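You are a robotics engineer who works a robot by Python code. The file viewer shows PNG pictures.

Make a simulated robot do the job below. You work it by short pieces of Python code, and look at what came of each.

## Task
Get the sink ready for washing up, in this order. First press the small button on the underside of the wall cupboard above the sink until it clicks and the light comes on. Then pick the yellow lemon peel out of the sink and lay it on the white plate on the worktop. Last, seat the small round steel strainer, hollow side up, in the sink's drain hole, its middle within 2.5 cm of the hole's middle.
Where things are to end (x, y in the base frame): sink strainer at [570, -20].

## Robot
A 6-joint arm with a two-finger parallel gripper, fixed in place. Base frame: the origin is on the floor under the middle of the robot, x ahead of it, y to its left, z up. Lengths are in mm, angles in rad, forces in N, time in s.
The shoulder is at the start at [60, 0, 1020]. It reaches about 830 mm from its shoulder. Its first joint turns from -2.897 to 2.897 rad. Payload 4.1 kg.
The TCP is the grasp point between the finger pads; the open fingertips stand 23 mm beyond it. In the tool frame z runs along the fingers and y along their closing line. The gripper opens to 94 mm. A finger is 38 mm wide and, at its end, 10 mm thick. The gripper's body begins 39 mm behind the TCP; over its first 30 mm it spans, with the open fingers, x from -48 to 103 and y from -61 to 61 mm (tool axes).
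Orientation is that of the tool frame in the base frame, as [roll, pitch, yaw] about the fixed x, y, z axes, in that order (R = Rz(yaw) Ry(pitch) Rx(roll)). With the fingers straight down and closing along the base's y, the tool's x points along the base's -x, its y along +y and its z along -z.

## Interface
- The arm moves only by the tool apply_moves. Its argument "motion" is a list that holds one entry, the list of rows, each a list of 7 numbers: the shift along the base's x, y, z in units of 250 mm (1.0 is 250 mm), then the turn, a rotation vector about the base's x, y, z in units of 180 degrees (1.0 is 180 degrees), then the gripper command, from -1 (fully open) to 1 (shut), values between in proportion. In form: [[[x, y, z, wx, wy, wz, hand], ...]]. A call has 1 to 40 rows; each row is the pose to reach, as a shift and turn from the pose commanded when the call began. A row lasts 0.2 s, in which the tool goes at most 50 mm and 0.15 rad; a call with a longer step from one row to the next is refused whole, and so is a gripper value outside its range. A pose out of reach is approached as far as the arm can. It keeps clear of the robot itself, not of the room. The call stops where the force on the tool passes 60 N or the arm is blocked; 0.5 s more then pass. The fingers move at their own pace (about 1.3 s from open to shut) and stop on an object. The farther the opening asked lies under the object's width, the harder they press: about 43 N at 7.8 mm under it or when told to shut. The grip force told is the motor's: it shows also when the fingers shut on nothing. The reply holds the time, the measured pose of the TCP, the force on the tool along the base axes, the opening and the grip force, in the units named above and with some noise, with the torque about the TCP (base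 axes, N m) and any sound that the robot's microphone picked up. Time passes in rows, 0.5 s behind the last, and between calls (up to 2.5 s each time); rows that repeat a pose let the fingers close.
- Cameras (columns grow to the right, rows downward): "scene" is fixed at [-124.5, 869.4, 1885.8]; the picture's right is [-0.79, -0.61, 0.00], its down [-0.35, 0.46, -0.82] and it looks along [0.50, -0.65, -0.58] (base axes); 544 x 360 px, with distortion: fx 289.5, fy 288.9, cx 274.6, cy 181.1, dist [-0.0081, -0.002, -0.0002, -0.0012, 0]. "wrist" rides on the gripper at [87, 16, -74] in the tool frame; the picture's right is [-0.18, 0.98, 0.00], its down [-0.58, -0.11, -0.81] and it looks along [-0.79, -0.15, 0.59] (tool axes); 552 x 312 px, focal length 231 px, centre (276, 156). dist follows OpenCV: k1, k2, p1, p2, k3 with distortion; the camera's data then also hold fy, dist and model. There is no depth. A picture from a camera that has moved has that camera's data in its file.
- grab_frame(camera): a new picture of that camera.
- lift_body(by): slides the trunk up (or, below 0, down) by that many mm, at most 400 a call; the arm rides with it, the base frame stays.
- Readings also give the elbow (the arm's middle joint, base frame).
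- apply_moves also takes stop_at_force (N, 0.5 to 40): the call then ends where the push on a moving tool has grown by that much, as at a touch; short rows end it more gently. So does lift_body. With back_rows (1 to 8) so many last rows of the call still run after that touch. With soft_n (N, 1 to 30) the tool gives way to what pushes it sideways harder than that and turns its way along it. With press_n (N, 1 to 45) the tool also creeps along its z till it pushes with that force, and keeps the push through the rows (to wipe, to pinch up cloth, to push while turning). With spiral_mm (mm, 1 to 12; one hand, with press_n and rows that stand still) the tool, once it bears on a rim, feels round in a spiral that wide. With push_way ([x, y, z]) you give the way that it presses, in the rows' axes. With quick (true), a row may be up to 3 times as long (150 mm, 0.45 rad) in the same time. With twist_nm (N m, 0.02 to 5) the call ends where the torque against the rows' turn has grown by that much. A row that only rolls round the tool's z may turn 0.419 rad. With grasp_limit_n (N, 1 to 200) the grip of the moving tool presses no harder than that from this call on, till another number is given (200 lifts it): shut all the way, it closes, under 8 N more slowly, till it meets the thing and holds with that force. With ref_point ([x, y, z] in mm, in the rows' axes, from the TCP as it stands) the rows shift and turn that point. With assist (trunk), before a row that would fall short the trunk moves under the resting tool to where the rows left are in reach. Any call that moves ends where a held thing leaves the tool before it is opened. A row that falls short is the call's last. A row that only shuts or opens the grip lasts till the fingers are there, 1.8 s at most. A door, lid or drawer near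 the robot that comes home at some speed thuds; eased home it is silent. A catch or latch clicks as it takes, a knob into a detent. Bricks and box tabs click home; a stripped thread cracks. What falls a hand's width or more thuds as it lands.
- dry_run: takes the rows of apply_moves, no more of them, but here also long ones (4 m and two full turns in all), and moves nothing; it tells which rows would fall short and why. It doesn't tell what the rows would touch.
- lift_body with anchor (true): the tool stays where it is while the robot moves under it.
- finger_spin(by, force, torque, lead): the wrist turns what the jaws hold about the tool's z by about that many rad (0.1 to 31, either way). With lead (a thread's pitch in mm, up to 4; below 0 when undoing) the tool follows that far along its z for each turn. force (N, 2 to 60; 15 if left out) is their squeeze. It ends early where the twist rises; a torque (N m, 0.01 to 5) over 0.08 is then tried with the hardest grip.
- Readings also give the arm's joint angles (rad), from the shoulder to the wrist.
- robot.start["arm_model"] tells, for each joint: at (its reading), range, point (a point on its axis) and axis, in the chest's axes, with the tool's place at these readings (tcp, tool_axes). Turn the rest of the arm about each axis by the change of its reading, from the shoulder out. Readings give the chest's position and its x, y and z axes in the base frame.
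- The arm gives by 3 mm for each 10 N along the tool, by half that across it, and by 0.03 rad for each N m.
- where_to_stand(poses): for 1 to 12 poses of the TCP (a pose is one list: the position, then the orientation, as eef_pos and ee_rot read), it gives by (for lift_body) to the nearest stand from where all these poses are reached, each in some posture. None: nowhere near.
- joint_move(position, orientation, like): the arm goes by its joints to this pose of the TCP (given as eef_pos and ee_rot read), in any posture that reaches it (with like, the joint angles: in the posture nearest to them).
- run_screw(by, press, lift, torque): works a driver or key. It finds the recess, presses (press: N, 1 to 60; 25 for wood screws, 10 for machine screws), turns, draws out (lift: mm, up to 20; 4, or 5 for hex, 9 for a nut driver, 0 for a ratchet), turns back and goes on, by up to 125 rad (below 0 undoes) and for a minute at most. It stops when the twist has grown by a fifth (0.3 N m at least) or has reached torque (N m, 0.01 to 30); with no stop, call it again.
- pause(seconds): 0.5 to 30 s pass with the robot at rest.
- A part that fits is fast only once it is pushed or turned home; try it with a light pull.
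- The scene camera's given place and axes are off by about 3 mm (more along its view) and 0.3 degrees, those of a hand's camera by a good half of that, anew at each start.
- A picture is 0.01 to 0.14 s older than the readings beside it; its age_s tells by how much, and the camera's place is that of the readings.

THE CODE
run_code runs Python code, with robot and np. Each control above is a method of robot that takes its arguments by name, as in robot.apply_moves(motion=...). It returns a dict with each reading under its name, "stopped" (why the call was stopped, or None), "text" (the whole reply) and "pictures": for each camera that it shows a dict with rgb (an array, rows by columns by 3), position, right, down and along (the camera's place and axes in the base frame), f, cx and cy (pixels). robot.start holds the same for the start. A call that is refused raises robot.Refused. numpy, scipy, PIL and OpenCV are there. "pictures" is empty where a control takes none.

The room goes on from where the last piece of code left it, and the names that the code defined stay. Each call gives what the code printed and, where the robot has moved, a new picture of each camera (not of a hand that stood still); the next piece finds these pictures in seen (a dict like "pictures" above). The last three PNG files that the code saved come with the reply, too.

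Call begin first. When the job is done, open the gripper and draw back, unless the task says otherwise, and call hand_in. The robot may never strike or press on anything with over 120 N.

Request:
begin()

```text
The code runs in /workdir/runs/start0.
time: 0.0
eef_pos: [386.5, -118.2, 1221.9]
ee_rot: [3.141, 0.002, -3.141]
contact_force: [0.0, 0.0, 0.1]
torque: [0.01, -0.01, -0.03]
finger_gap: 94.0
finger_force: 0.1
joint angles: [0.346, -0.068, 0.0, 1.553, 0.0, 1.656, -0.346]
elbow: [74.3, -5.6, 1332.3]
trunk travel left (down, up): [-450.0, 140.0]
chest position: [1.0, 0.4, 1019.4]
chest axes: [[1.0, 0.0, 0.0], [0.0, 1.0, 0.0], [0.0, 0.0, 1.0]]
at 0 s; pictures: scene, wrist
```

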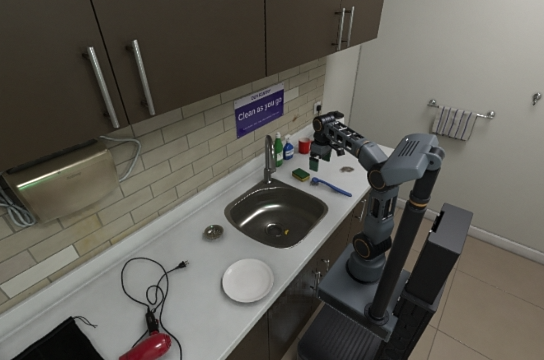

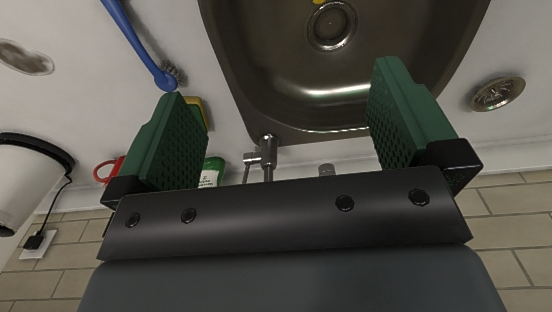

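```python
from PIL import Image
import cv2
print(robot.start.keys())
for k,v in robot.start.items():
    if k!='pictures': print(k,v)
for c,p in robot.start['pictures'].items():
    print(c,{k:v for k,v in p.items() if k!='rgb'})
def up(p,name,s=3,box=None):
    im=Image.fromarray(p['rgb'])
    if box: im=im.crop(box)
    im.resize((int(im.width*s),int(im.height*s)),Image.BICUBIC).save(name)
up(robot.start['pictures']['scene'],'a.png',3)
up(robot.start['pictures']['wrist'],'b.png',3)
```

```text
dict_keys(['stopped', 'text', 'time', 'eef_pos', 'ee_rot', 'contact_force', 'torque', 'finger_gap', 'finger_force', 'joint angles', 'elbow', 'trunk travel left (down, up)', 'chest position', 'chest axes', 'pictures', 'arm_model'])
stopped None
text time: 0.0
eef_pos: [386.5, -118.2, 1221.9]
ee_rot: [3.141, 0.002, -3.141]
contact_force: [0.0, 0.0, 0.1]
torque: [0.01, -0.01, -0.03]
finger_gap: 94.0
finger_force: 0.1
joint angles: [0.346, -0.068, 0.0, 1.553, 0.0, 1.656, -0.346]
elbow: [74.3, -5.6, 1332.3]
trunk travel left (down, up): [-450.0, 140.0]
chest position: [1.0, 0.4, 1019.4]
chest axes: [[1.0, 0.0, 0.0], [0.0, 1.0, 0.0], [0.0, 0.0, 1.0]]
time 0.0
eef_pos [386.5, -118.2, 1221.9]
ee_rot [3.141, 0.002, -3.141]
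contact_force [0.0, 0.0, 0.1]
torque [0.01, -0.01, -0.03]
finger_gap 94.0
finger_force 0.1
joint angles [0.346, -0.068, 0.0, 1.553, 0.0, 1.656, -0.346]
elbow [74.3, -5.6, 1332.3]
trunk travel left (down, up) [-450.0, 140.0]
chest position [1.0, 0.4, 1019.4]
chest axes [[1.0, 0.0, 0.0], [0.0, 1.0, 0.0], [0.0, 0.0, 1.0]]
arm_model {'at': [0.3461, -0.06877, 0.0, 1.55387, 0.0, 1.65649, -0.3461], 'range': [[-2.86234, 2.86234], [-1.46608, 2.05949], [0.0, 0.0], [0.03491, 2.56563], [-2.86234, 2.86234], [-2.00713, 2.00713], [-3.00197, 3.00197]], 'point': [[60.0, 0.0, -160.8], [60.0, 0.0, 0.1], [54.0, 2.1, 93.5], [73.9, -5.0, 314.0], [172.0, -40.4, 359.3], [386.6, -117.9, 378.9], [386.6, -117.9, 308.9]], 'axis': [[0.0, 0.0, -1.0], [0.3393, 0.9407, 0.0], [0.0, 0.0, 0.0], [0.3393, 0.9407, 0.0], [0.9372, -0.3381, 0.0855], [0.3393, 0.9407, 0.0], [0.0, 0.0, -1.0]], 'slides': [False, False, False, False, False, False, False], 'tcp': [386.6, -117.9, 201.9], 'tool_axes': [[-1.0, 0.0, 0.0], [0.0, 1.0, 0.0], [0.0, 0.0, -1.0]]}
scene {'position': array([-124.5,  869.4, 1885.8]), 'right': array([-0.791 , -0.6119,  0.    ]), 'down': array([-0.3524,  0.4556, -0.8175]), 'along': array([ 0.5002, -0.6466, -0.576 ]), 'f': 289.5, 'cx': 274.6, 'cy': 181.1, 'fy': 288.9, 'dist': array([-0.0081, -0.002 , -0.0002, -0.0012,  0.    ]), 'model': 'radial', 'age_s': 0.049}
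wrist {'position': array([ 301.1, -101.4, 1296.3]), 'right': array([1.845e-01, 9.828e-01, 4.000e-04]), 'down': array([ 0.5814, -0.1094,  0.8062]), 'along': array([ 0.7924, -0.1485, -0.5916]), 'f': 231.0, 'cx': 276.0, 'cy': 156.0, 'age_s': 0.032}
at 0 s; pictures: a.png, b.png
```

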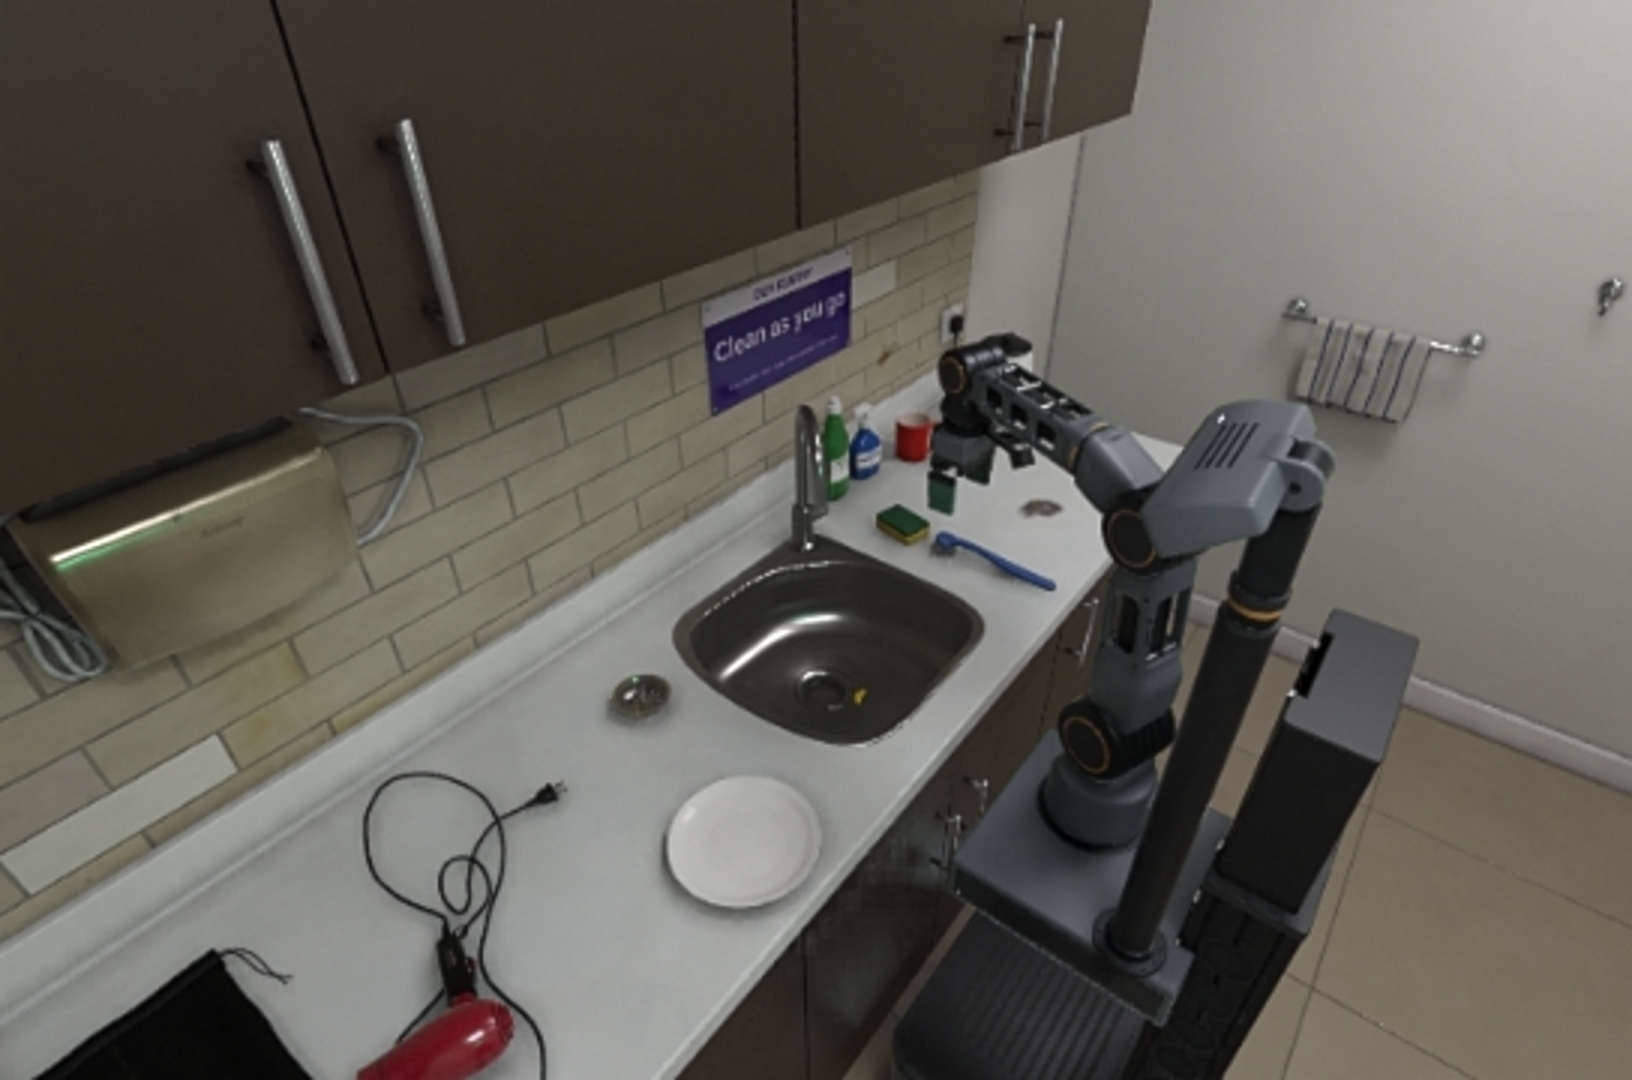

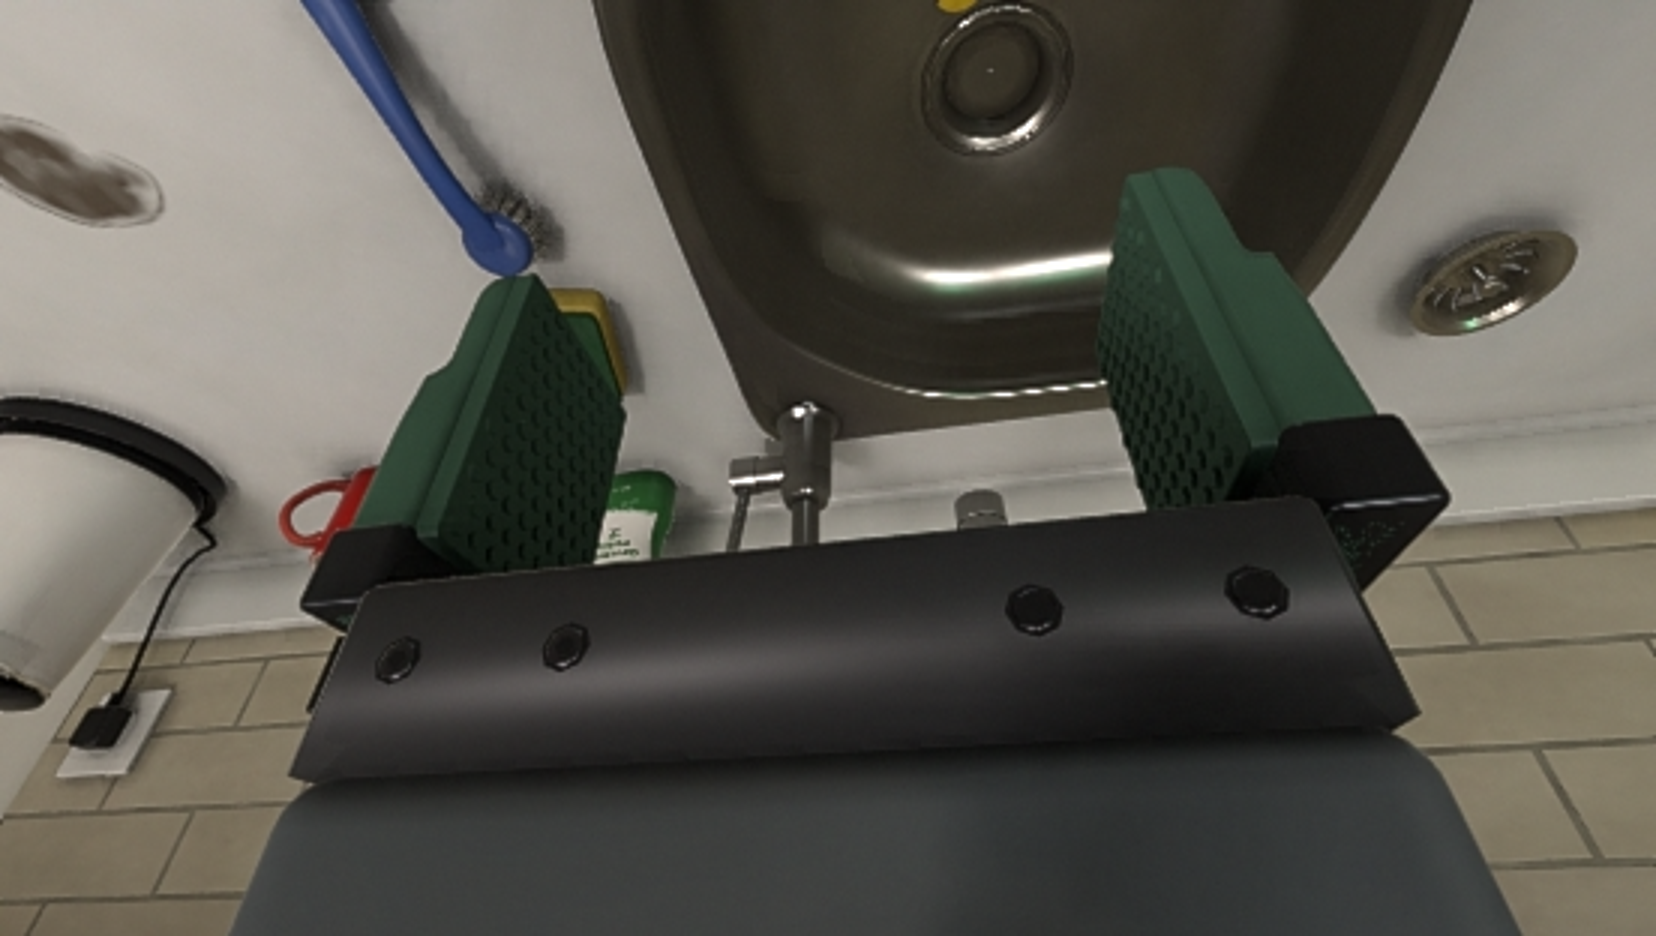

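```python
from scipy.spatial.transform import Rotation as Rot
np.set_printoptions(precision=1,suppress=True,linewidth=150)
def Kd(p):
    K=np.array([[p['f'],0,p['cx']],[0,p.get('fy',p['f']),p['cy']],[0,0,1.]])
    d=np.array(p.get('dist',np.zeros(5)),float)
    return K,d
def Rc(p):
    M=np.array([p['right'],p['down'],p['along']],float).T
    u,s,vt=np.linalg.svd(M); return u@vt
def ray(p,u,v):
    K,d=Kd(p)
    x,y=cv2.undistortPoints(np.array([[[u,v]]],float),K,d)[0,0]
    r=Rc(p)@np.array([x,y,1.]); return np.array(p['position'],float),r/np.linalg.norm(r)
def onz(p,u,v,z,ax=2):
    o,r=ray(p,u,v); return o+r*(z-o[ax])/r[ax]
def proj(p,X):
    K,d=Kd(p); X=np.atleast_2d(np.array(X,float))
    Xc=(X-np.array(p['position']))@Rc(p)
    return cv2.projectPoints(Xc,np.zeros(3),np.zeros(3),K,d)[0].reshape(-1,2)
def tri(*obs):
    A=np.zeros((3,3));b=np.zeros(3);rs=[]
    for p,u,v in obs:
        o,r=ray(p,u,v);M=np.eye(3)-np.outer(r,r);A+=M;b+=M@o;rs.append((o,M))
    X=np.linalg.solve(A,b)
    return X,np.array([np.linalg.norm(M@(X-o)) for o,M in rs])
S0=robot.start['pictures']['scene'];W0=robot.start['pictures']['wrist']
def t3(s,w): return tri((S0,(s[0]+.5)/3-.5,(s[1]+.5)/3-.5),(W0,(w[0]+.5)/3-.5,(w[1]+.5)/3-.5))
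print('drain',t3((824,690),(995,78)))
print('strainer',t3((640,694),(1492,283)))
print('stain',t3((1040,508),(70,172)))
print('tapbase',t3((804,545),(806,420)))
print('brush head',t3((945,541),(497,242)))
print('peel',t3((860,695),(955,0)))
print('socket',t3((955,322),(103,727)))
for z in (850,870,900):
    print(z,'plate',onz(S0,743/3,841/3,z),'edge',onz(S0,800/3,920/3,z),onz(S0,1100/3,580/3,z),'back',onz(S0,400/3,740/3,z),onz(S0,760/3,505/3,z))
for x in (450,500,550,600):
    print(x,[onz(S0,u/3,v/3,x,0) for u,v in [(388,374),(798,229),(1132,113),(0,510)]])
```

```text
drain (array([564.7, -24.9, 764. ]), array([4.5, 4.5]))
strainer (array([685.9, 283.2, 921.2]), array([5.1, 5.1]))
stain (array([ 424.9, -535. ,  953.3]), array([2.2, 2.2]))
tapbase (array([ 759.8, -208.2,  899.9]), array([2.2, 2.2]))
brush head (array([ 524.9, -351.5,  930.4]), array([3.7, 3.7]))
peel (array([505.4, -52.3, 767.6]), array([3.1, 3.1]))
socket (array([  921.5, -1027.7,  1074.2]), array([0.5, 0.5]))
850 plate [422.4 346.  850. ] edge [284.8 389.7 850. ] [ 271.  -525.3  850. ] back [971.8 537.3 850. ] [ 976.5 -323.6  850. ]
870 plate [411.9 356.1 870. ] edge [276.9 399.  870. ] [ 263.4 -498.3  870. ] back [950.6 543.7 870. ] [ 955.3 -300.5  870. ]
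900 plate [396.  371.3 900. ] edge [265.1 412.9 900. ] [ 251.9 -457.9  900. ] back [918.9 553.4 900. ] [ 923.4 -266.   900. ]
450 [array([ 450. ,  614.6, 1638.4]), array([ 450. ,  169.4, 1639.5]), array([ 450. , -724.1, 1639.8]), array([ 450. ,  832.9, 1639.1])]
500 [array([ 500. ,  592.5, 1616.8]), array([ 500. ,  108.4, 1618.1]), array([ 500. , -862.8, 1618.4]), array([ 500. ,  829.8, 1617.7])]
550 [array([ 550. ,  570.3, 1595.3]), array([ 550. ,   47.5, 1596.6]), array([  550. , -1001.5,  1597. ]), array([ 550. ,  826.6, 1596.2])]
600 [array([ 600. ,  548.1, 1573.8]), array([ 600. ,  -13.4, 1575.2]), array([  600. , -1140.2,  1575.6]), array([ 600. ,  823.4, 1574.8])]
at 0 s; pictures: none, as the robot has not moved
```

```python
last=robot.start
grip=-1.0
def Rof(r=None):
    r=r or last
    return Rot.from_euler('xyz',r['ee_rot'])
def Pof(r=None):
    r=r or last
    return np.array(r['eef_pos'],float)
RD=Rot.from_matrix(np.array([[-1,0,0],[0,1,0],[0,0,-1.]]).T)
def ori(pitch=0,yaw=0,roll=0):
    # pitch: 0 down, 90 ahead, 180 up; yaw about base z; roll about tool z
    return Rot.from_euler('z',yaw,degrees=True)*Rot.from_euler('y',-pitch,degrees=True)*RD*Rot.from_euler('z',roll,degrees=True)
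def mkrows(wps,g=None,step=35,astep=0.11,hold=0):
    g=grip if g is None else g
    p0,R0=Pof(),Rof(); p,R=p0,R0; rows=[]
    for (q,Q) in wps:
        q=p if q is None else np.array(q,float); Q=R if Q is None else Q
        rv=(Q*R.inv()).as_rotvec()
        n=max(1,int(np.ceil(max(np.linalg.norm(q-p)/step,np.linalg.norm(rv)/astep))))
        for i in range(1,n+1):
            pi=p+(q-p)*i/n; Ri=Rot.from_rotvec(rv*i/n)*R
            rows.append([*((pi-p0)/250),*((Ri*R0.inv()).as_rotvec()/np.pi),g])
        p,R=q,Q
    rows+= [rows[-1]]*hold
    return [[float(x) for x in r] for r in rows]
def brief(r):
    print('t',r.get('time'),'pos',r['eef_pos'],'rot',r['ee_rot'],'F',r['contact_force'],'T',r['torque'],'gap',r['finger_gap'],r['finger_force'],'\n  q',r['joint angles'],'elbow',r['elbow'],'trunk',r['trunk travel left (down, up)'],'stopped',r['stopped'])
    for l in r['text'].split('\n'):
        if not l.startswith(('time','eef_pos','ee_rot','contact_force','torque:','finger_','joint angles','elbow','trunk travel','chest')): print('  >',l)
def go(wps,g=None,step=35,astep=0.11,hold=1,**kw):
    global last,grip
    rows=mkrows(wps,g,step,astep,hold)
    assert len(rows)<=40,len(rows)
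    r=robot.apply_moves(motion=[rows],**kw)
    if g is not None: grip=g
    last=r; brief(r); return r
def dry(wps,step=35,astep=0.11):
    rows=mkrows(wps,None,step,astep)
    r=robot.dry_run(motion=[rows]); print(len(rows),r['text']); return r
print('tap top',onz(S0,806/3,405/3,700,0),onz(S0,806/3,405/3,650,0))
dry([((386,0,1250),ori(0)),((470,0,1400),ori(90))])
```

```text
tap top [ 700.  -148.3 1244.3] [ 650.   -86.6 1283.2]
19 every row is in reach
at 0 s; pictures: scene, wrist
```

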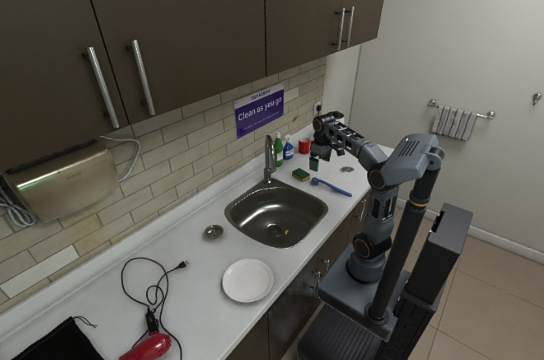

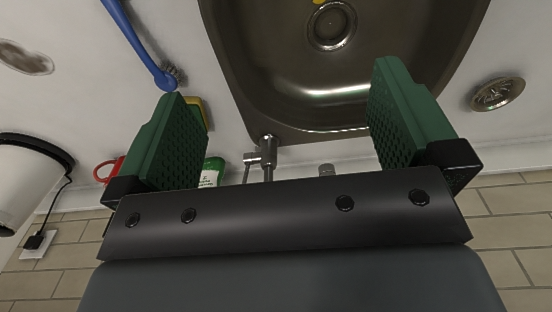

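```python
r=go([((386,0,1250),ori(0))]); W1=r['pictures']['wrist']
r=go([((480,0,1380),ori(90))]); W2=r['pictures']['wrist']
up(W1,'a.png',2); up(W2,'b.png',3)
```

```text
t 1.5 pos [385.2, 0.2, 1250.4] rot [-3.141, 0.002, -3.141] F [0.1, 0.3, 0.8] T [-0.03, -0.02, 0.02] gap 94.0 0.1 
  q [-0.002, -0.115, 0.0, 1.511, -0.002, 1.744, 0.002] elbow [59.8, 1.0, 1336.9] trunk [-450.0, 140.0] stopped None
  > joints allow a turn about the tool's z of: [2.967, -2.967]
Traceback (most recent call last):
  File "code4", line 2, in <module>
    r=go([((386,0,1250),ori(0))]); W1=r['pictures']['wrist']
                                      ~~~~~~~~~~~~~^^^^^^^^^
KeyError: 'wrist'
at 2 s; pictures: scene, wrist
```

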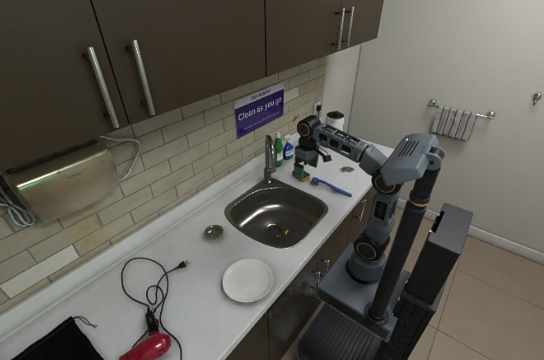

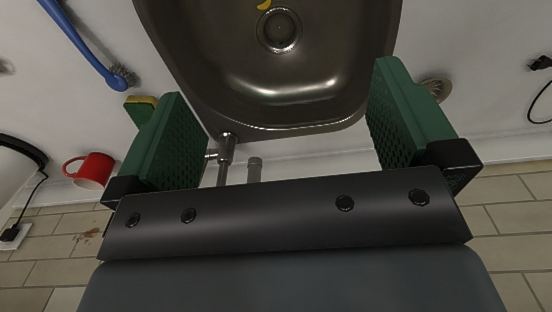

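```python
W1=seen['wrist']
def snap(c='wrist'):
    return robot.grab_frame(camera=c)['pictures'][c]
print('spout',tri((W0,981/3,497/3),(W1,255,159)))
print('drain',tri((W0,990/3,70/3),(W1,279,28)))
r=go([((480,0,1380),ori(90))]); W2=snap()
up(W2,'b.png',3)
```

```text
spout (array([ 608.8,  -78.5, 1096.2]), array([0., 0.]))
drain (array([561.6, -26.7, 749.4]), array([0.3, 0.3]))
t 5.1 pos [481.2, 1.1, 1379.3] rot [2.237, 1.569, 2.242] F [-0.2, -0.2, 0.2] T [0.01, -0.04, 0.0] gap 94.0 0.1 
  q [-0.003, -0.405, 0.0, 1.909, -0.035, 0.068, 0.038] elbow [-30.0, 1.8, 1323.4] trunk [-450.0, 140.0] stopped None
  > joints allow a turn about the tool's z of: [3.142, -3.316]
at 5 s; pictures: scene, wrist, b.png
```

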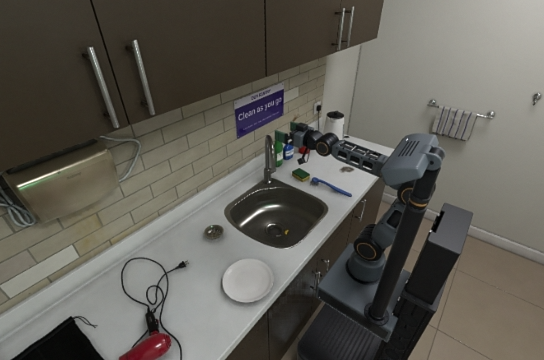

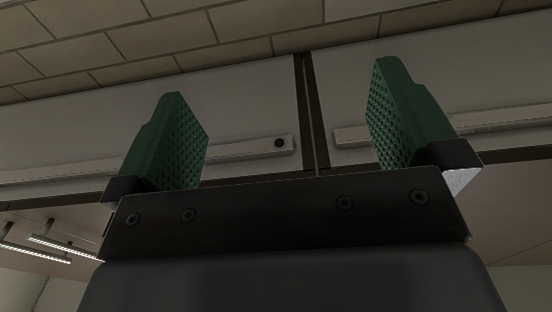

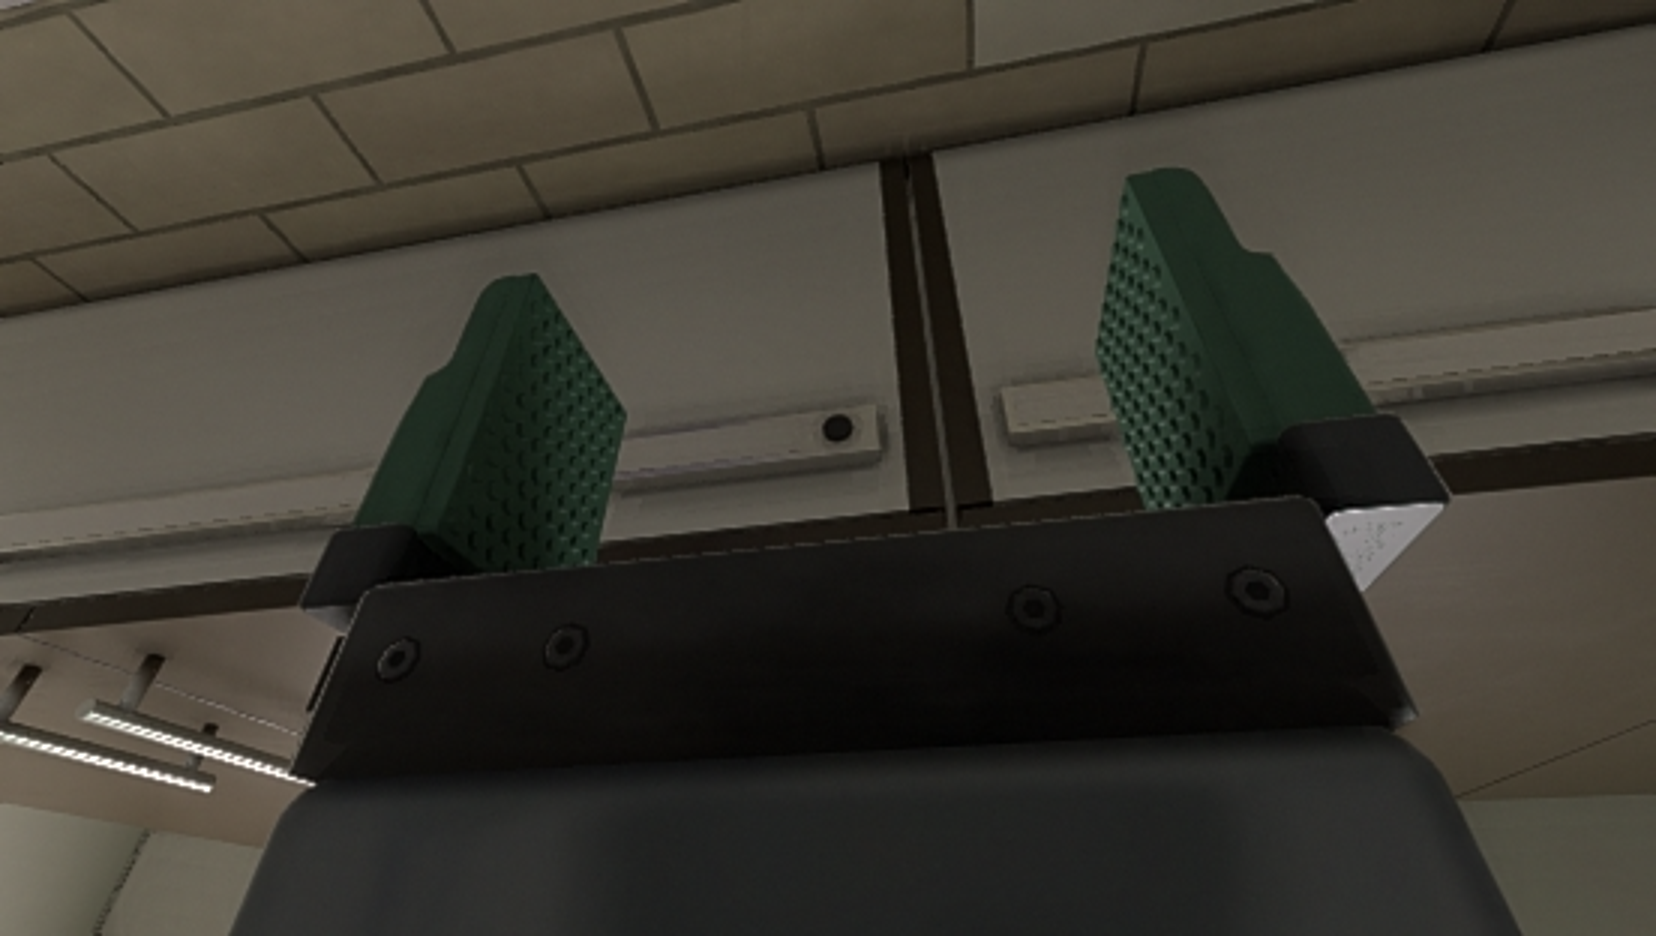

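```python
def blob(p,u,v,w=9,dark=True,show=False):
    g=p['rgb'].astype(float).mean(2)
    u0,v0=int(round(u)),int(round(v))
    s=g[v0-w:v0+w+1,u0-w:u0+w+1]
    lo,hi=np.percentile(s,3),np.percentile(s,70)
    m=(s<(lo+hi)/2).astype(np.uint8)
    n,lab,st,cen=cv2.connectedComponentsWithStats(m)
    k=lab[w,w]
    return cen[k][0]+u0-w,cen[k][1]+v0-w,st[k]
b2=blob(W2,279,142);print(b2)
for z in (1560,1580,1600): print(onz(W2,b2[0],b2[1],z))
print('seam front',tri((W2,950/3,520/3),(S0,798/3,229/3)))
r=go([((560,0,1400),ori(105))]); W3=snap()
print(proj(W3,onz(W2,b2[0],b2[1],1580)))
up(W3,'b.png',3)
```

```text
(np.float64(278.69444444444446), np.float64(142.25), array([ 4,  5, 10,  9, 72], dtype=int32))
[ 632.7  -28.1 1560. ]
[ 649.6  -31.5 1580. ]
[ 666.5  -35.  1600. ]
seam front (array([ 580.1,   19.2, 1583. ]), array([5.8, 5.8]))
t 6.3 pos [560.3, -2.0, 1399.7] rot [-0.005, 1.311, -0.011] F [-0.2, -0.2, 0.7] T [0.0, 0.0, 0.01] gap 94.0 0.1 
  q [0.003, -0.145, 0.0, 1.763, 0.002, -0.307, -0.002] elbow [54.5, 0.6, 1333.8] trunk [-450.0, 140.0] stopped None
  > joints allow a turn about the tool's z of: [2.967, -2.967]
[[275.2 139.4]]
at 6 s; pictures: scene, wrist, b.png
```

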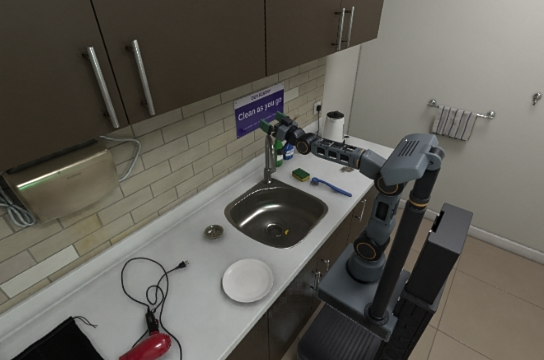

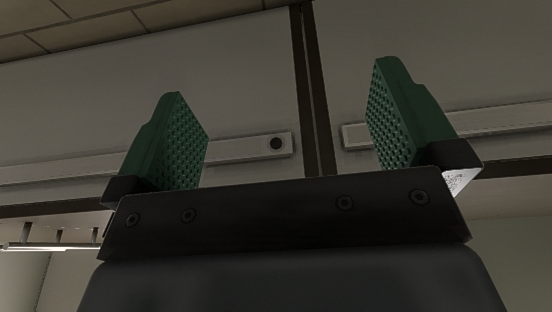

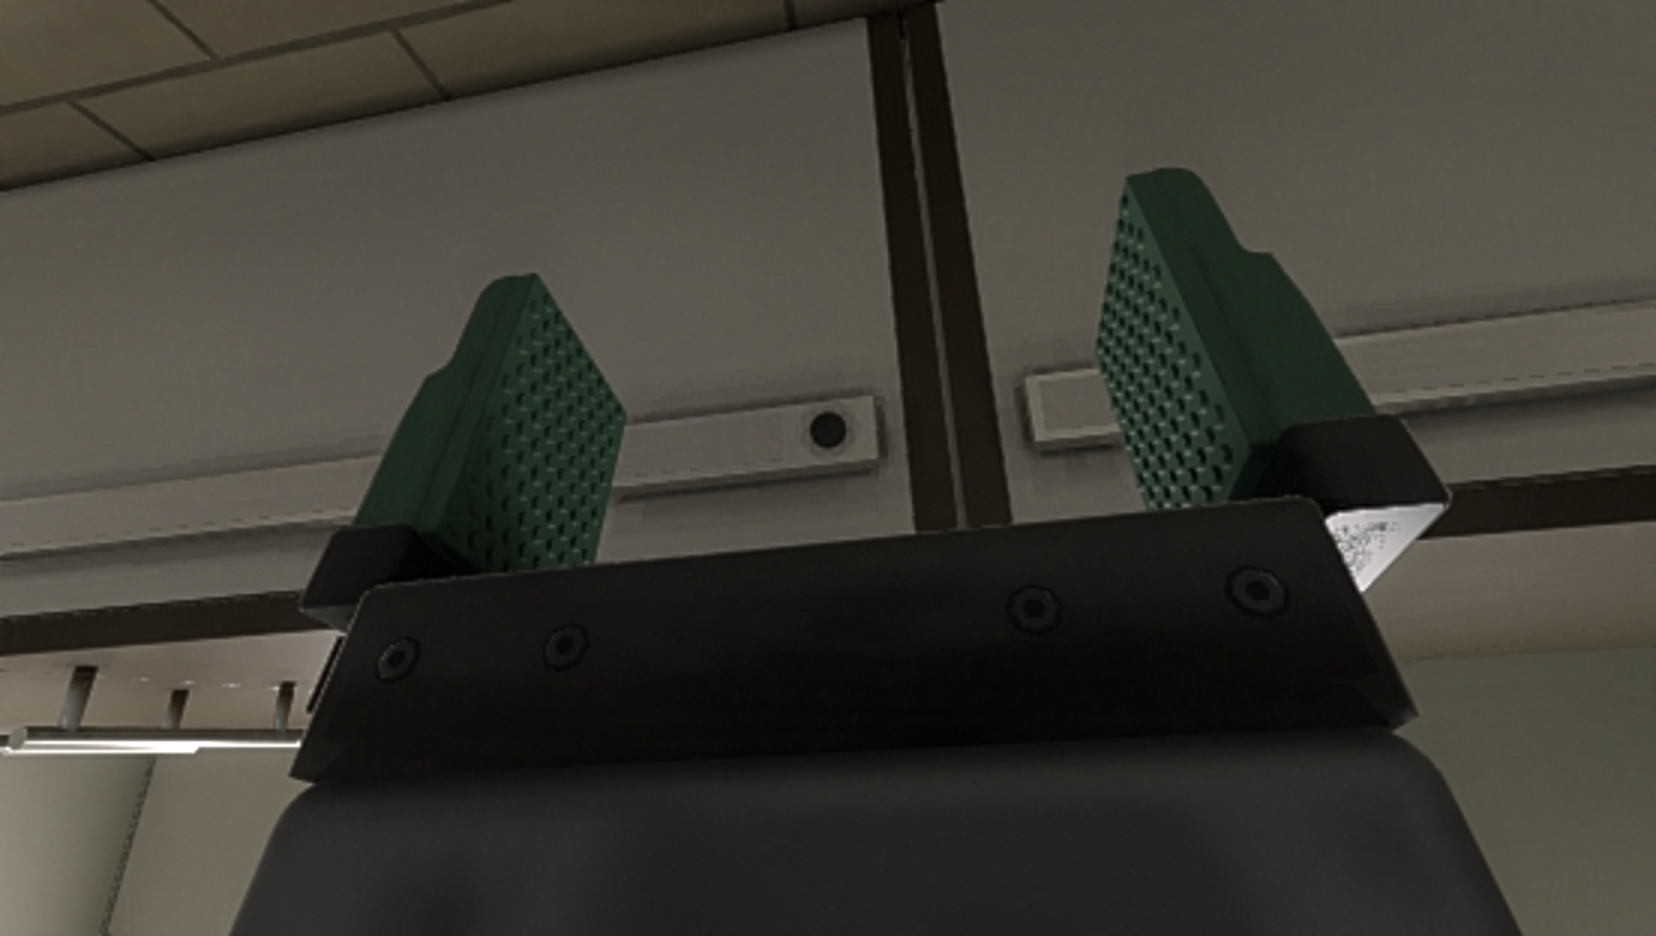

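```python
b3=blob(W3,276,143,11);print(b3)
B,e=tri((W2,*b2[:2]),(W3,*b3[:2]));print(B,e)
r=go([((620,-28,1470),ori(130))]); W4=snap()
pp=proj(W4,B)[0];print(pp)
up(W4,'b.png',3)
```

```text
(np.float64(275.55833333333334), np.float64(142.84166666666667), array([  5,   5,  12,  13, 120], dtype=int32))
[ 637.8  -29.1 1566.1] [0.1 0.1]
t 7.7 pos [620.0, -24.8, 1469.3] rot [0.0, 0.869, 0.0] F [0.9, -0.5, 0.4] T [0.0, -0.01, -0.04] gap 94.0 0.0 
  q [0.061, 0.166, 0.0, 1.414, -0.07, -0.712, 0.091] elbow [145.7, -5.3, 1322.1] trunk [-450.0, 140.0] stopped None
  > joints allow a turn about the tool's z of: [2.793, -2.967]
[284.1 121.2]
at 8 s; pictures: scene, wrist, b.png
```

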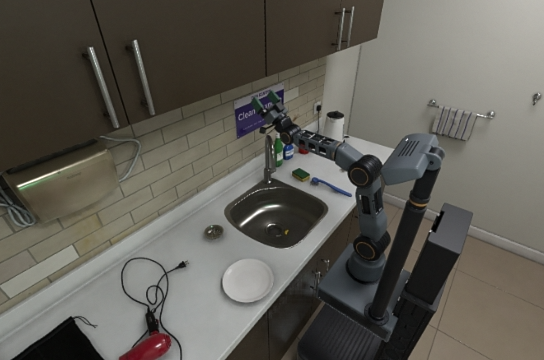

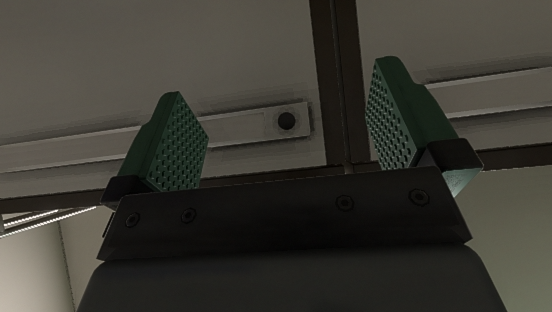

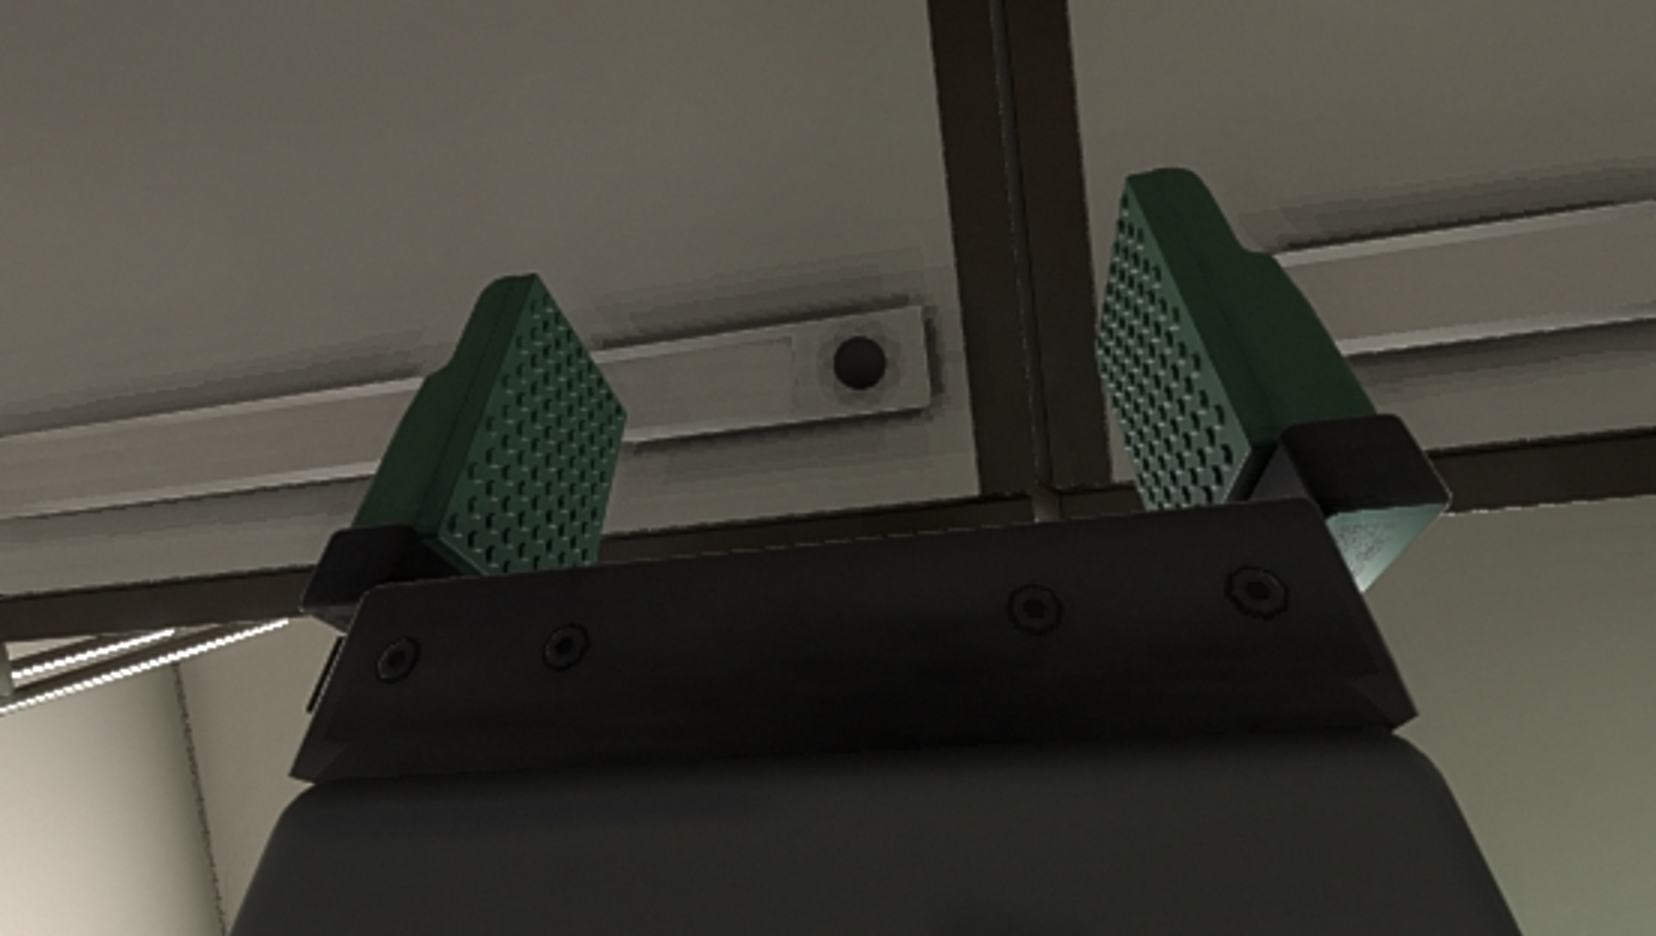

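```python
b4=blob(W4,286,121,14);print(b4)
B,e=tri((W2,*b2[:2]),(W3,*b3[:2]),(W4,*b4[:2]));print(B,e)
def T2B(x,r=None): return Pof(r)+Rof(r).apply(x)
for x,pix in [((19,-47,23),(537,275)),((-19,-47,23),(626,412)),((19,47,23),(1127,178)),((-19,47,23),(1097,348))]:
    print(x,proj(W4,T2B(x))[0],(np.array(pix)+.5)/3-.5)
Rp=ori(155)
tip=np.array([-19,0,23.])
tgt=B+np.array([0,0,-35])-Rp.apply(tip);print(tgt)
dry([(tgt,Rp),(tgt+[0,0,45],Rp)])
r=go([(tgt,Rp)],g=1.0,hold=6); W5=snap()
print(proj(W5,B),proj(W5,T2B(tip)))
up(W5,'b.png',3)
```

```text
(np.float64(286.09716599190284), np.float64(120.61943319838056), array([  6,   5,  18,  18, 247], dtype=int32))
[ 637.9  -28.4 1566.2] [0.7 0.6 1.3]
(19, -47, 23) [181.1  95.5] [178.7  91.3]
(-19, -47, 23) [210.7 141.4] [208.3 137. ]
(19, 47, 23) [368.4  65.8] [375.3  59. ]
(-19, 47, 23) [359.8 122.9] [365.3 115.7]
[ 645.4  -28.4 1502.3]
6 every row is in reach
t 9.7 pos [644.6, -30.3, 1503.4] rot [0.004, 0.442, 0.002] F [0.5, -0.9, 0.0] T [-0.03, 0.03, -0.03] gap 0.0 33.1 
  q [0.058, 0.483, 0.0, 1.004, -0.024, -1.047, 0.066] elbow [238.4, -11.0, 1280.2] trunk [-450.0, 140.0] stopped None
  > mean force: [0.19, -0.3, -0.03]
  > joints allow a turn about the tool's z of: [2.793, -2.967]
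[[287.7 112.8]] [[282.5 131.5]]
at 10 s; pictures: scene, wrist, b.png
```

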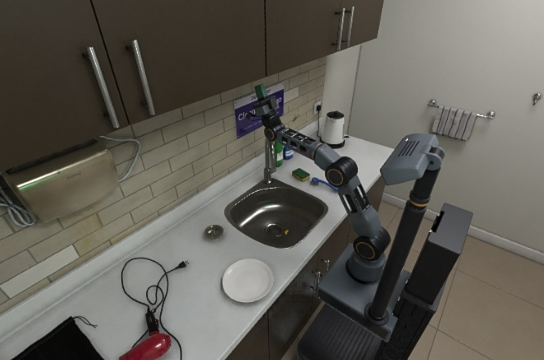

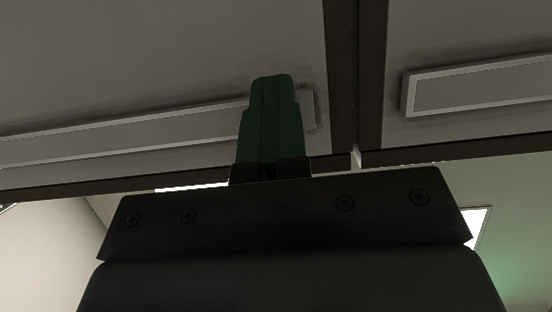

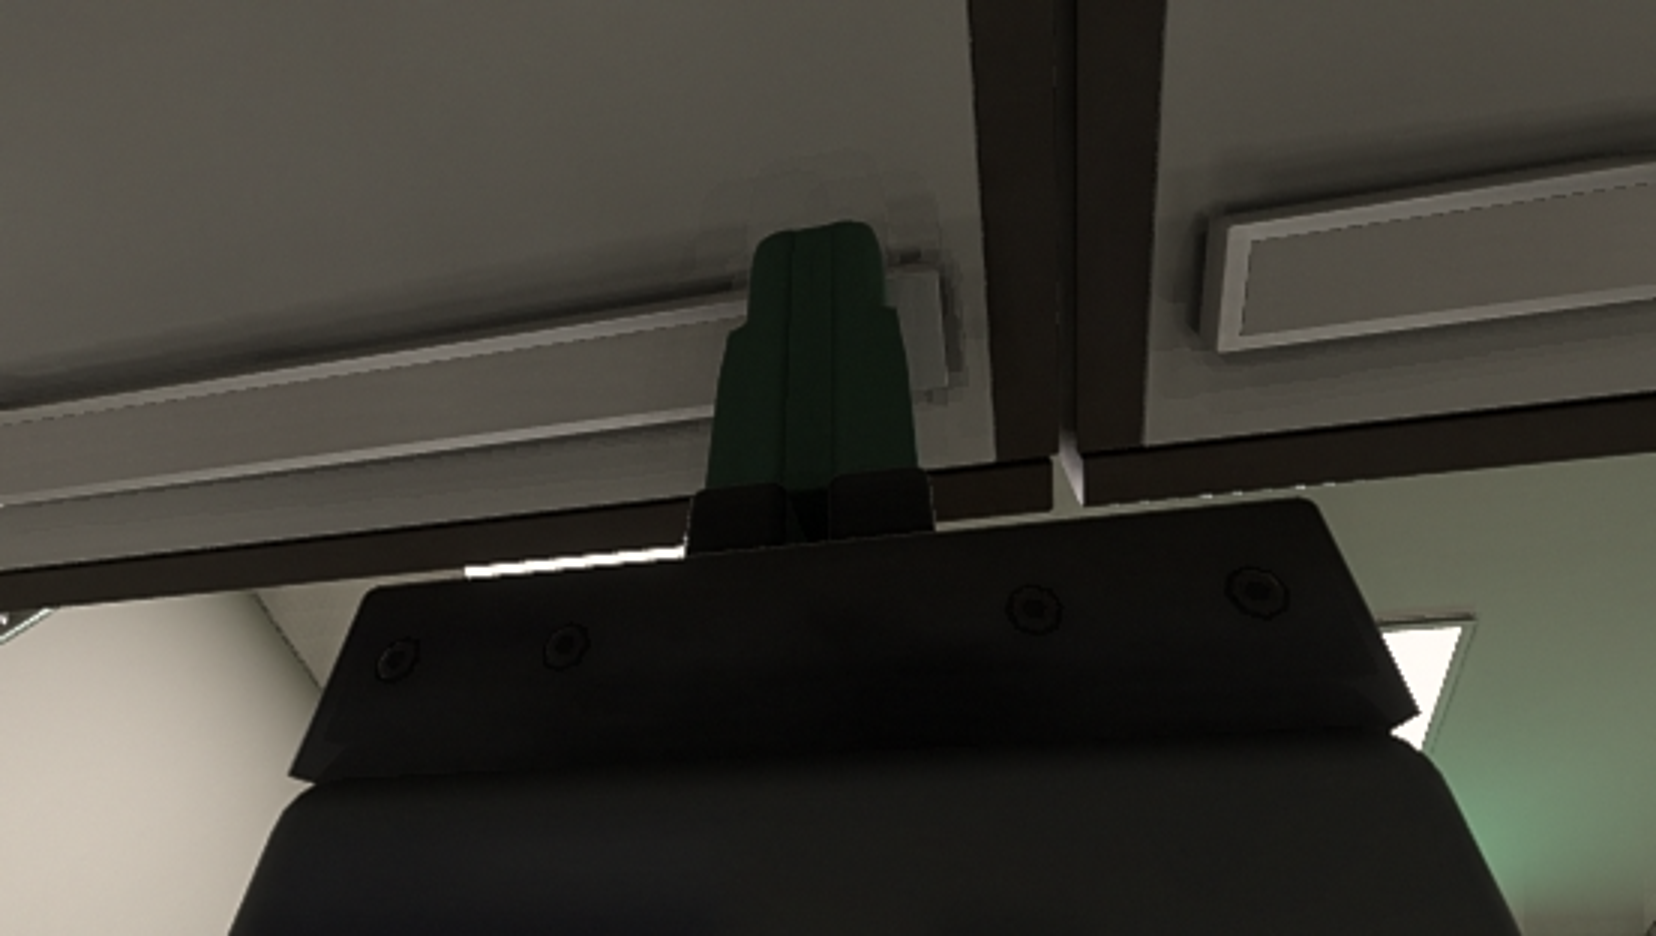

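```python
tgt=B+np.array([-2,0,-11])-Rp.apply(tip)
r=go([(tgt,Rp)],step=12,hold=3)
print('edge',T2B(tip))
err=(B+[-2,0,0]-T2B(tip))[:2];print(err)
if np.abs(err).max()>1: r=go([(Pof()+[err[0],err[1],0],None)],hold=3); print('edge',T2B(tip))
r=go([(Pof()+[0,0,18],None)],step=0.8,hold=0,stop_at_force=7)
print('edge',T2B(tip))
```

```text
t 10.8 pos [644.3, -27.5, 1525.9] rot [-0.003, 0.433, -0.002] F [0.0, -0.8, 0.0] T [0.0, -0.03, -0.05] gap 0.0 32.6 
  q [0.056, 0.508, 0.0, 0.901, -0.031, -0.974, 0.066] elbow [243.9, -9.3, 1276.8] trunk [-450.0, 140.0] stopped None
  > mean force: [0.33, -0.1, 0.01]
  > joints allow a turn about the tool's z of: [2.793, -2.967]
edge [ 636.7  -27.4 1554.7]
[-0.8 -1. ]
t 11.7 pos [644.8, -29.4, 1524.2] rot [-0.003, 0.433, -0.002] F [-0.2, -0.2, 0.3] T [0.0, -0.03, 0.03] gap 0.0 33.5 
  q [0.058, 0.506, 0.0, 0.902, -0.033, -0.976, 0.07] elbow [244.4, -12.5, 1274.0] trunk [-450.0, 140.0] stopped None
  > mean force: [0.0, -0.05, 0.15]
  > joints allow a turn about the tool's z of: [2.793, -2.967]
edge [ 637.2  -29.3 1553. ]
t 15.9 pos [642.6, -30.4, 1536.8] rot [-0.004, 0.434, -0.003] F [-0.1, 0.5, -1.9] T [0.0, -0.02, -0.01] gap 0.0 33.9 
  q [0.059, 0.52, 0.0, 0.848, -0.035, -0.935, 0.073] elbow [245.4, -10.2, 1272.2] trunk [-450.0, 140.0] stopped stopped in row 19: the force on the tool changed by as much as was asked; the commanded pose now lies on the row's line, as far along as the tool got
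  > joints allow a turn about the tool's z of: [2.793, -2.967]
  > heard: click
  > stopped in row 19: the force on the tool changed by as much as was asked; the commanded pose now lies on the row's line, as far along as the tool got
edge [ 635.   -30.3 1565.7]
at 16 s; pictures: scene, wrist
```

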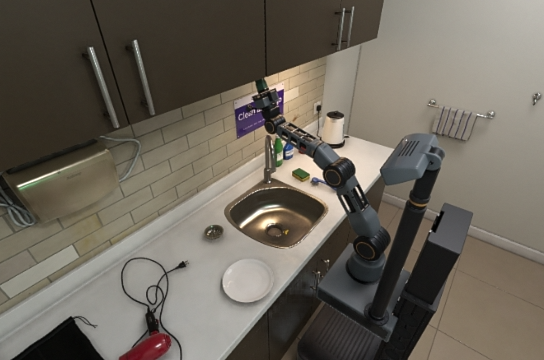

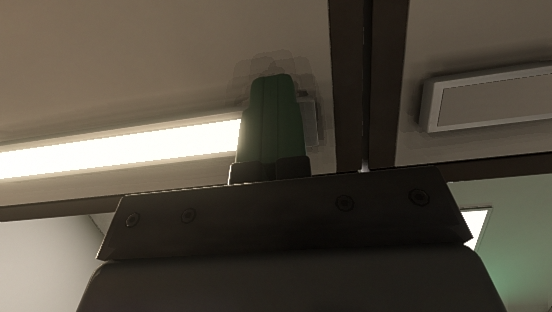

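```python
r=go([(Pof()+[0,0,-45],None)],step=15,hold=1)
r=go([((560,0,1420),ori(120)),((480,0,1370),ori(90))],g=-1.0)
W6=snap(); up(W6,'a.png',2)
r=go([((386,0,1250),ori(0))])
```

```text
t 17.0 pos [643.4, -28.2, 1492.6] rot [-0.004, 0.433, -0.002] F [0.1, -0.2, 0.0] T [0.0, -0.03, 0.0] gap 0.0 33.3 
  q [0.058, 0.473, 0.0, 1.054, -0.03, -1.093, 0.065] elbow [237.3, -9.9, 1281.9] trunk [-450.0, 140.0] stopped None
  > joints allow a turn about the tool's z of: [2.793, -2.967]
t 20.0 pos [479.7, -1.7, 1368.0] rot [2.108, 1.563, 2.099] F [0.0, -0.2, 0.0] T [0.03, 0.01, 0.01] gap 94.3 0.2 
  q [0.003, -0.415, 0.0, 1.948, -0.08, 0.042, 0.086] elbow [-32.0, 0.1, 1320.6] trunk [-450.0, 140.0] stopped None
  > joints allow a turn about the tool's z of: [3.665, -2.967]
t 23.5 pos [385.1, -0.4, 1251.0] rot [3.136, 0.002, 3.14] F [-0.7, -0.1, 0.5] T [0.01, -0.01, 0.02] gap 94.3 0.1 
  q [0.003, -0.117, 0.0, 1.513, 0.005, 1.744, -0.002] elbow [59.9, 1.7, 1332.9] trunk [-450.0, 140.0] stopped None
  > joints allow a turn about the tool's z of: [2.967, -2.967]
at 24 s; pictures: scene, wrist, a.png
```

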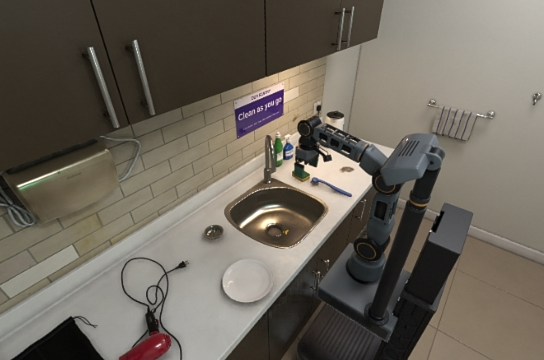

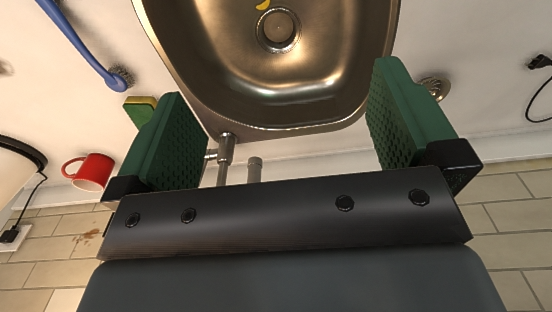

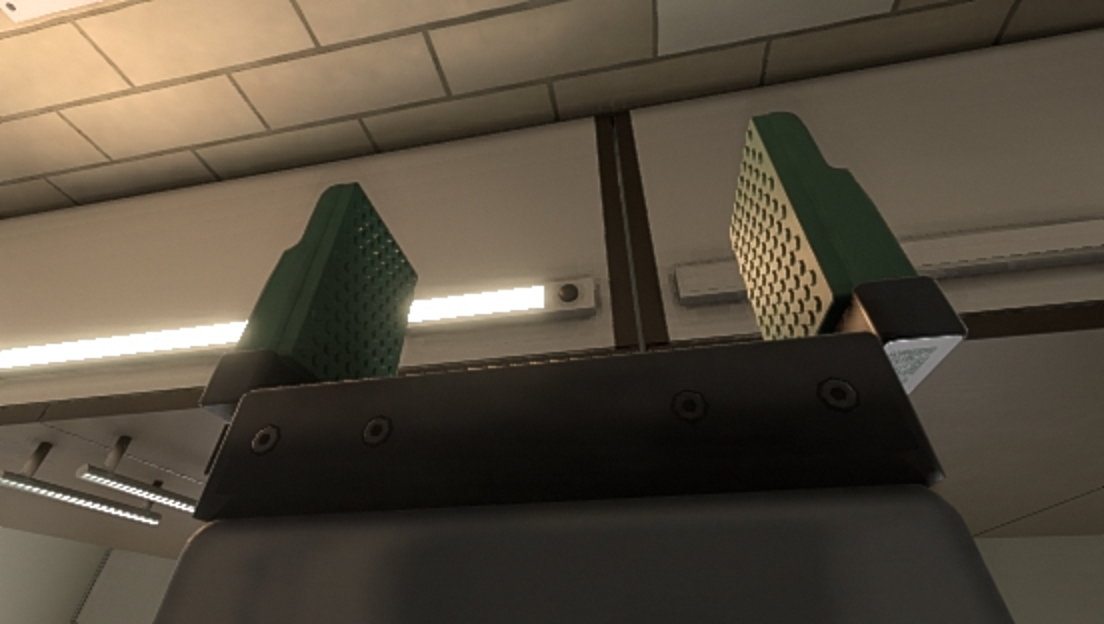

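```python
W7=seen['wrist'];S1=seen['scene']
dry([((420,0,1080),ori(-20))])
r=go([((420,0,1080),ori(-20))],hold=2); W8=snap(); up(W8,'a.png',3)
r=go([((420,90,1060),ori(-20))],hold=2); W9=snap(); up(W9,'b.png',3)
for u,v in [(673,635),(700,685),(760,722),(840,745),(890,728),(940,685),(984,630),(960,597),(900,568),(820,535),(760,563),(700,602)]:
    print((u,v),onz(S0,(u+.5)/3-.5,(v+.5)/3-.5,905))
```

```text
5 every row is in reach
t 25.0 pos [418.1, 1.8, 1078.7] rot [-3.14, -0.349, -3.136] F [-0.1, -0.2, -0.4] T [0.01, -0.05, 0.02] gap 94.3 0.0 
  q [-0.005, 0.171, 0.0, 1.737, 0.0, 1.585, -0.002] elbow [150.2, -2.2, 1319.5] trunk [-450.0, 140.0] stopped None
  > mean force: [0.38, -0.06, -0.75]
  > joints allow a turn about the tool's z of: [2.967, -2.967]
t 26.1 pos [420.1, 90.3, 1062.8] rot [-3.139, -0.347, 3.139] F [0.4, -0.2, -1.3] T [0.01, -0.03, 0.0] gap 94.3 0.0 
  q [-0.211, 0.218, 0.0, 1.721, 0.072, 1.545, 0.201] elbow [160.5, 20.3, 1315.0] trunk [-450.0, 140.0] stopped None
  > mean force: [0.31, 0.52, 0.44]
  > joints allow a turn about the tool's z of: [2.793, -3.142]
(673, 635) [767.3 139.9 905. ]
(700, 685) [645.8 198.6 905. ]
(760, 722) [517.7 200.  905. ]
(840, 745) [394.  162.3 905. ]
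(890, 728) [354.5  89.4 905. ]
(940, 685) [343.1 -35.3 905. ]
(984, 630) [ 353.5 -196.3  905. ]
(960, 597) [ 432.8 -250.1  905. ]
(900, 568) [ 567.3 -256.9  905. ]
(820, 535) [ 754.5 -251.3  905. ]
(760, 563) [ 786.9 -107.3  905. ]
(700, 602) [794.   47.3 905. ]
at 26 s; pictures: scene, wrist, a.png, b.png
```

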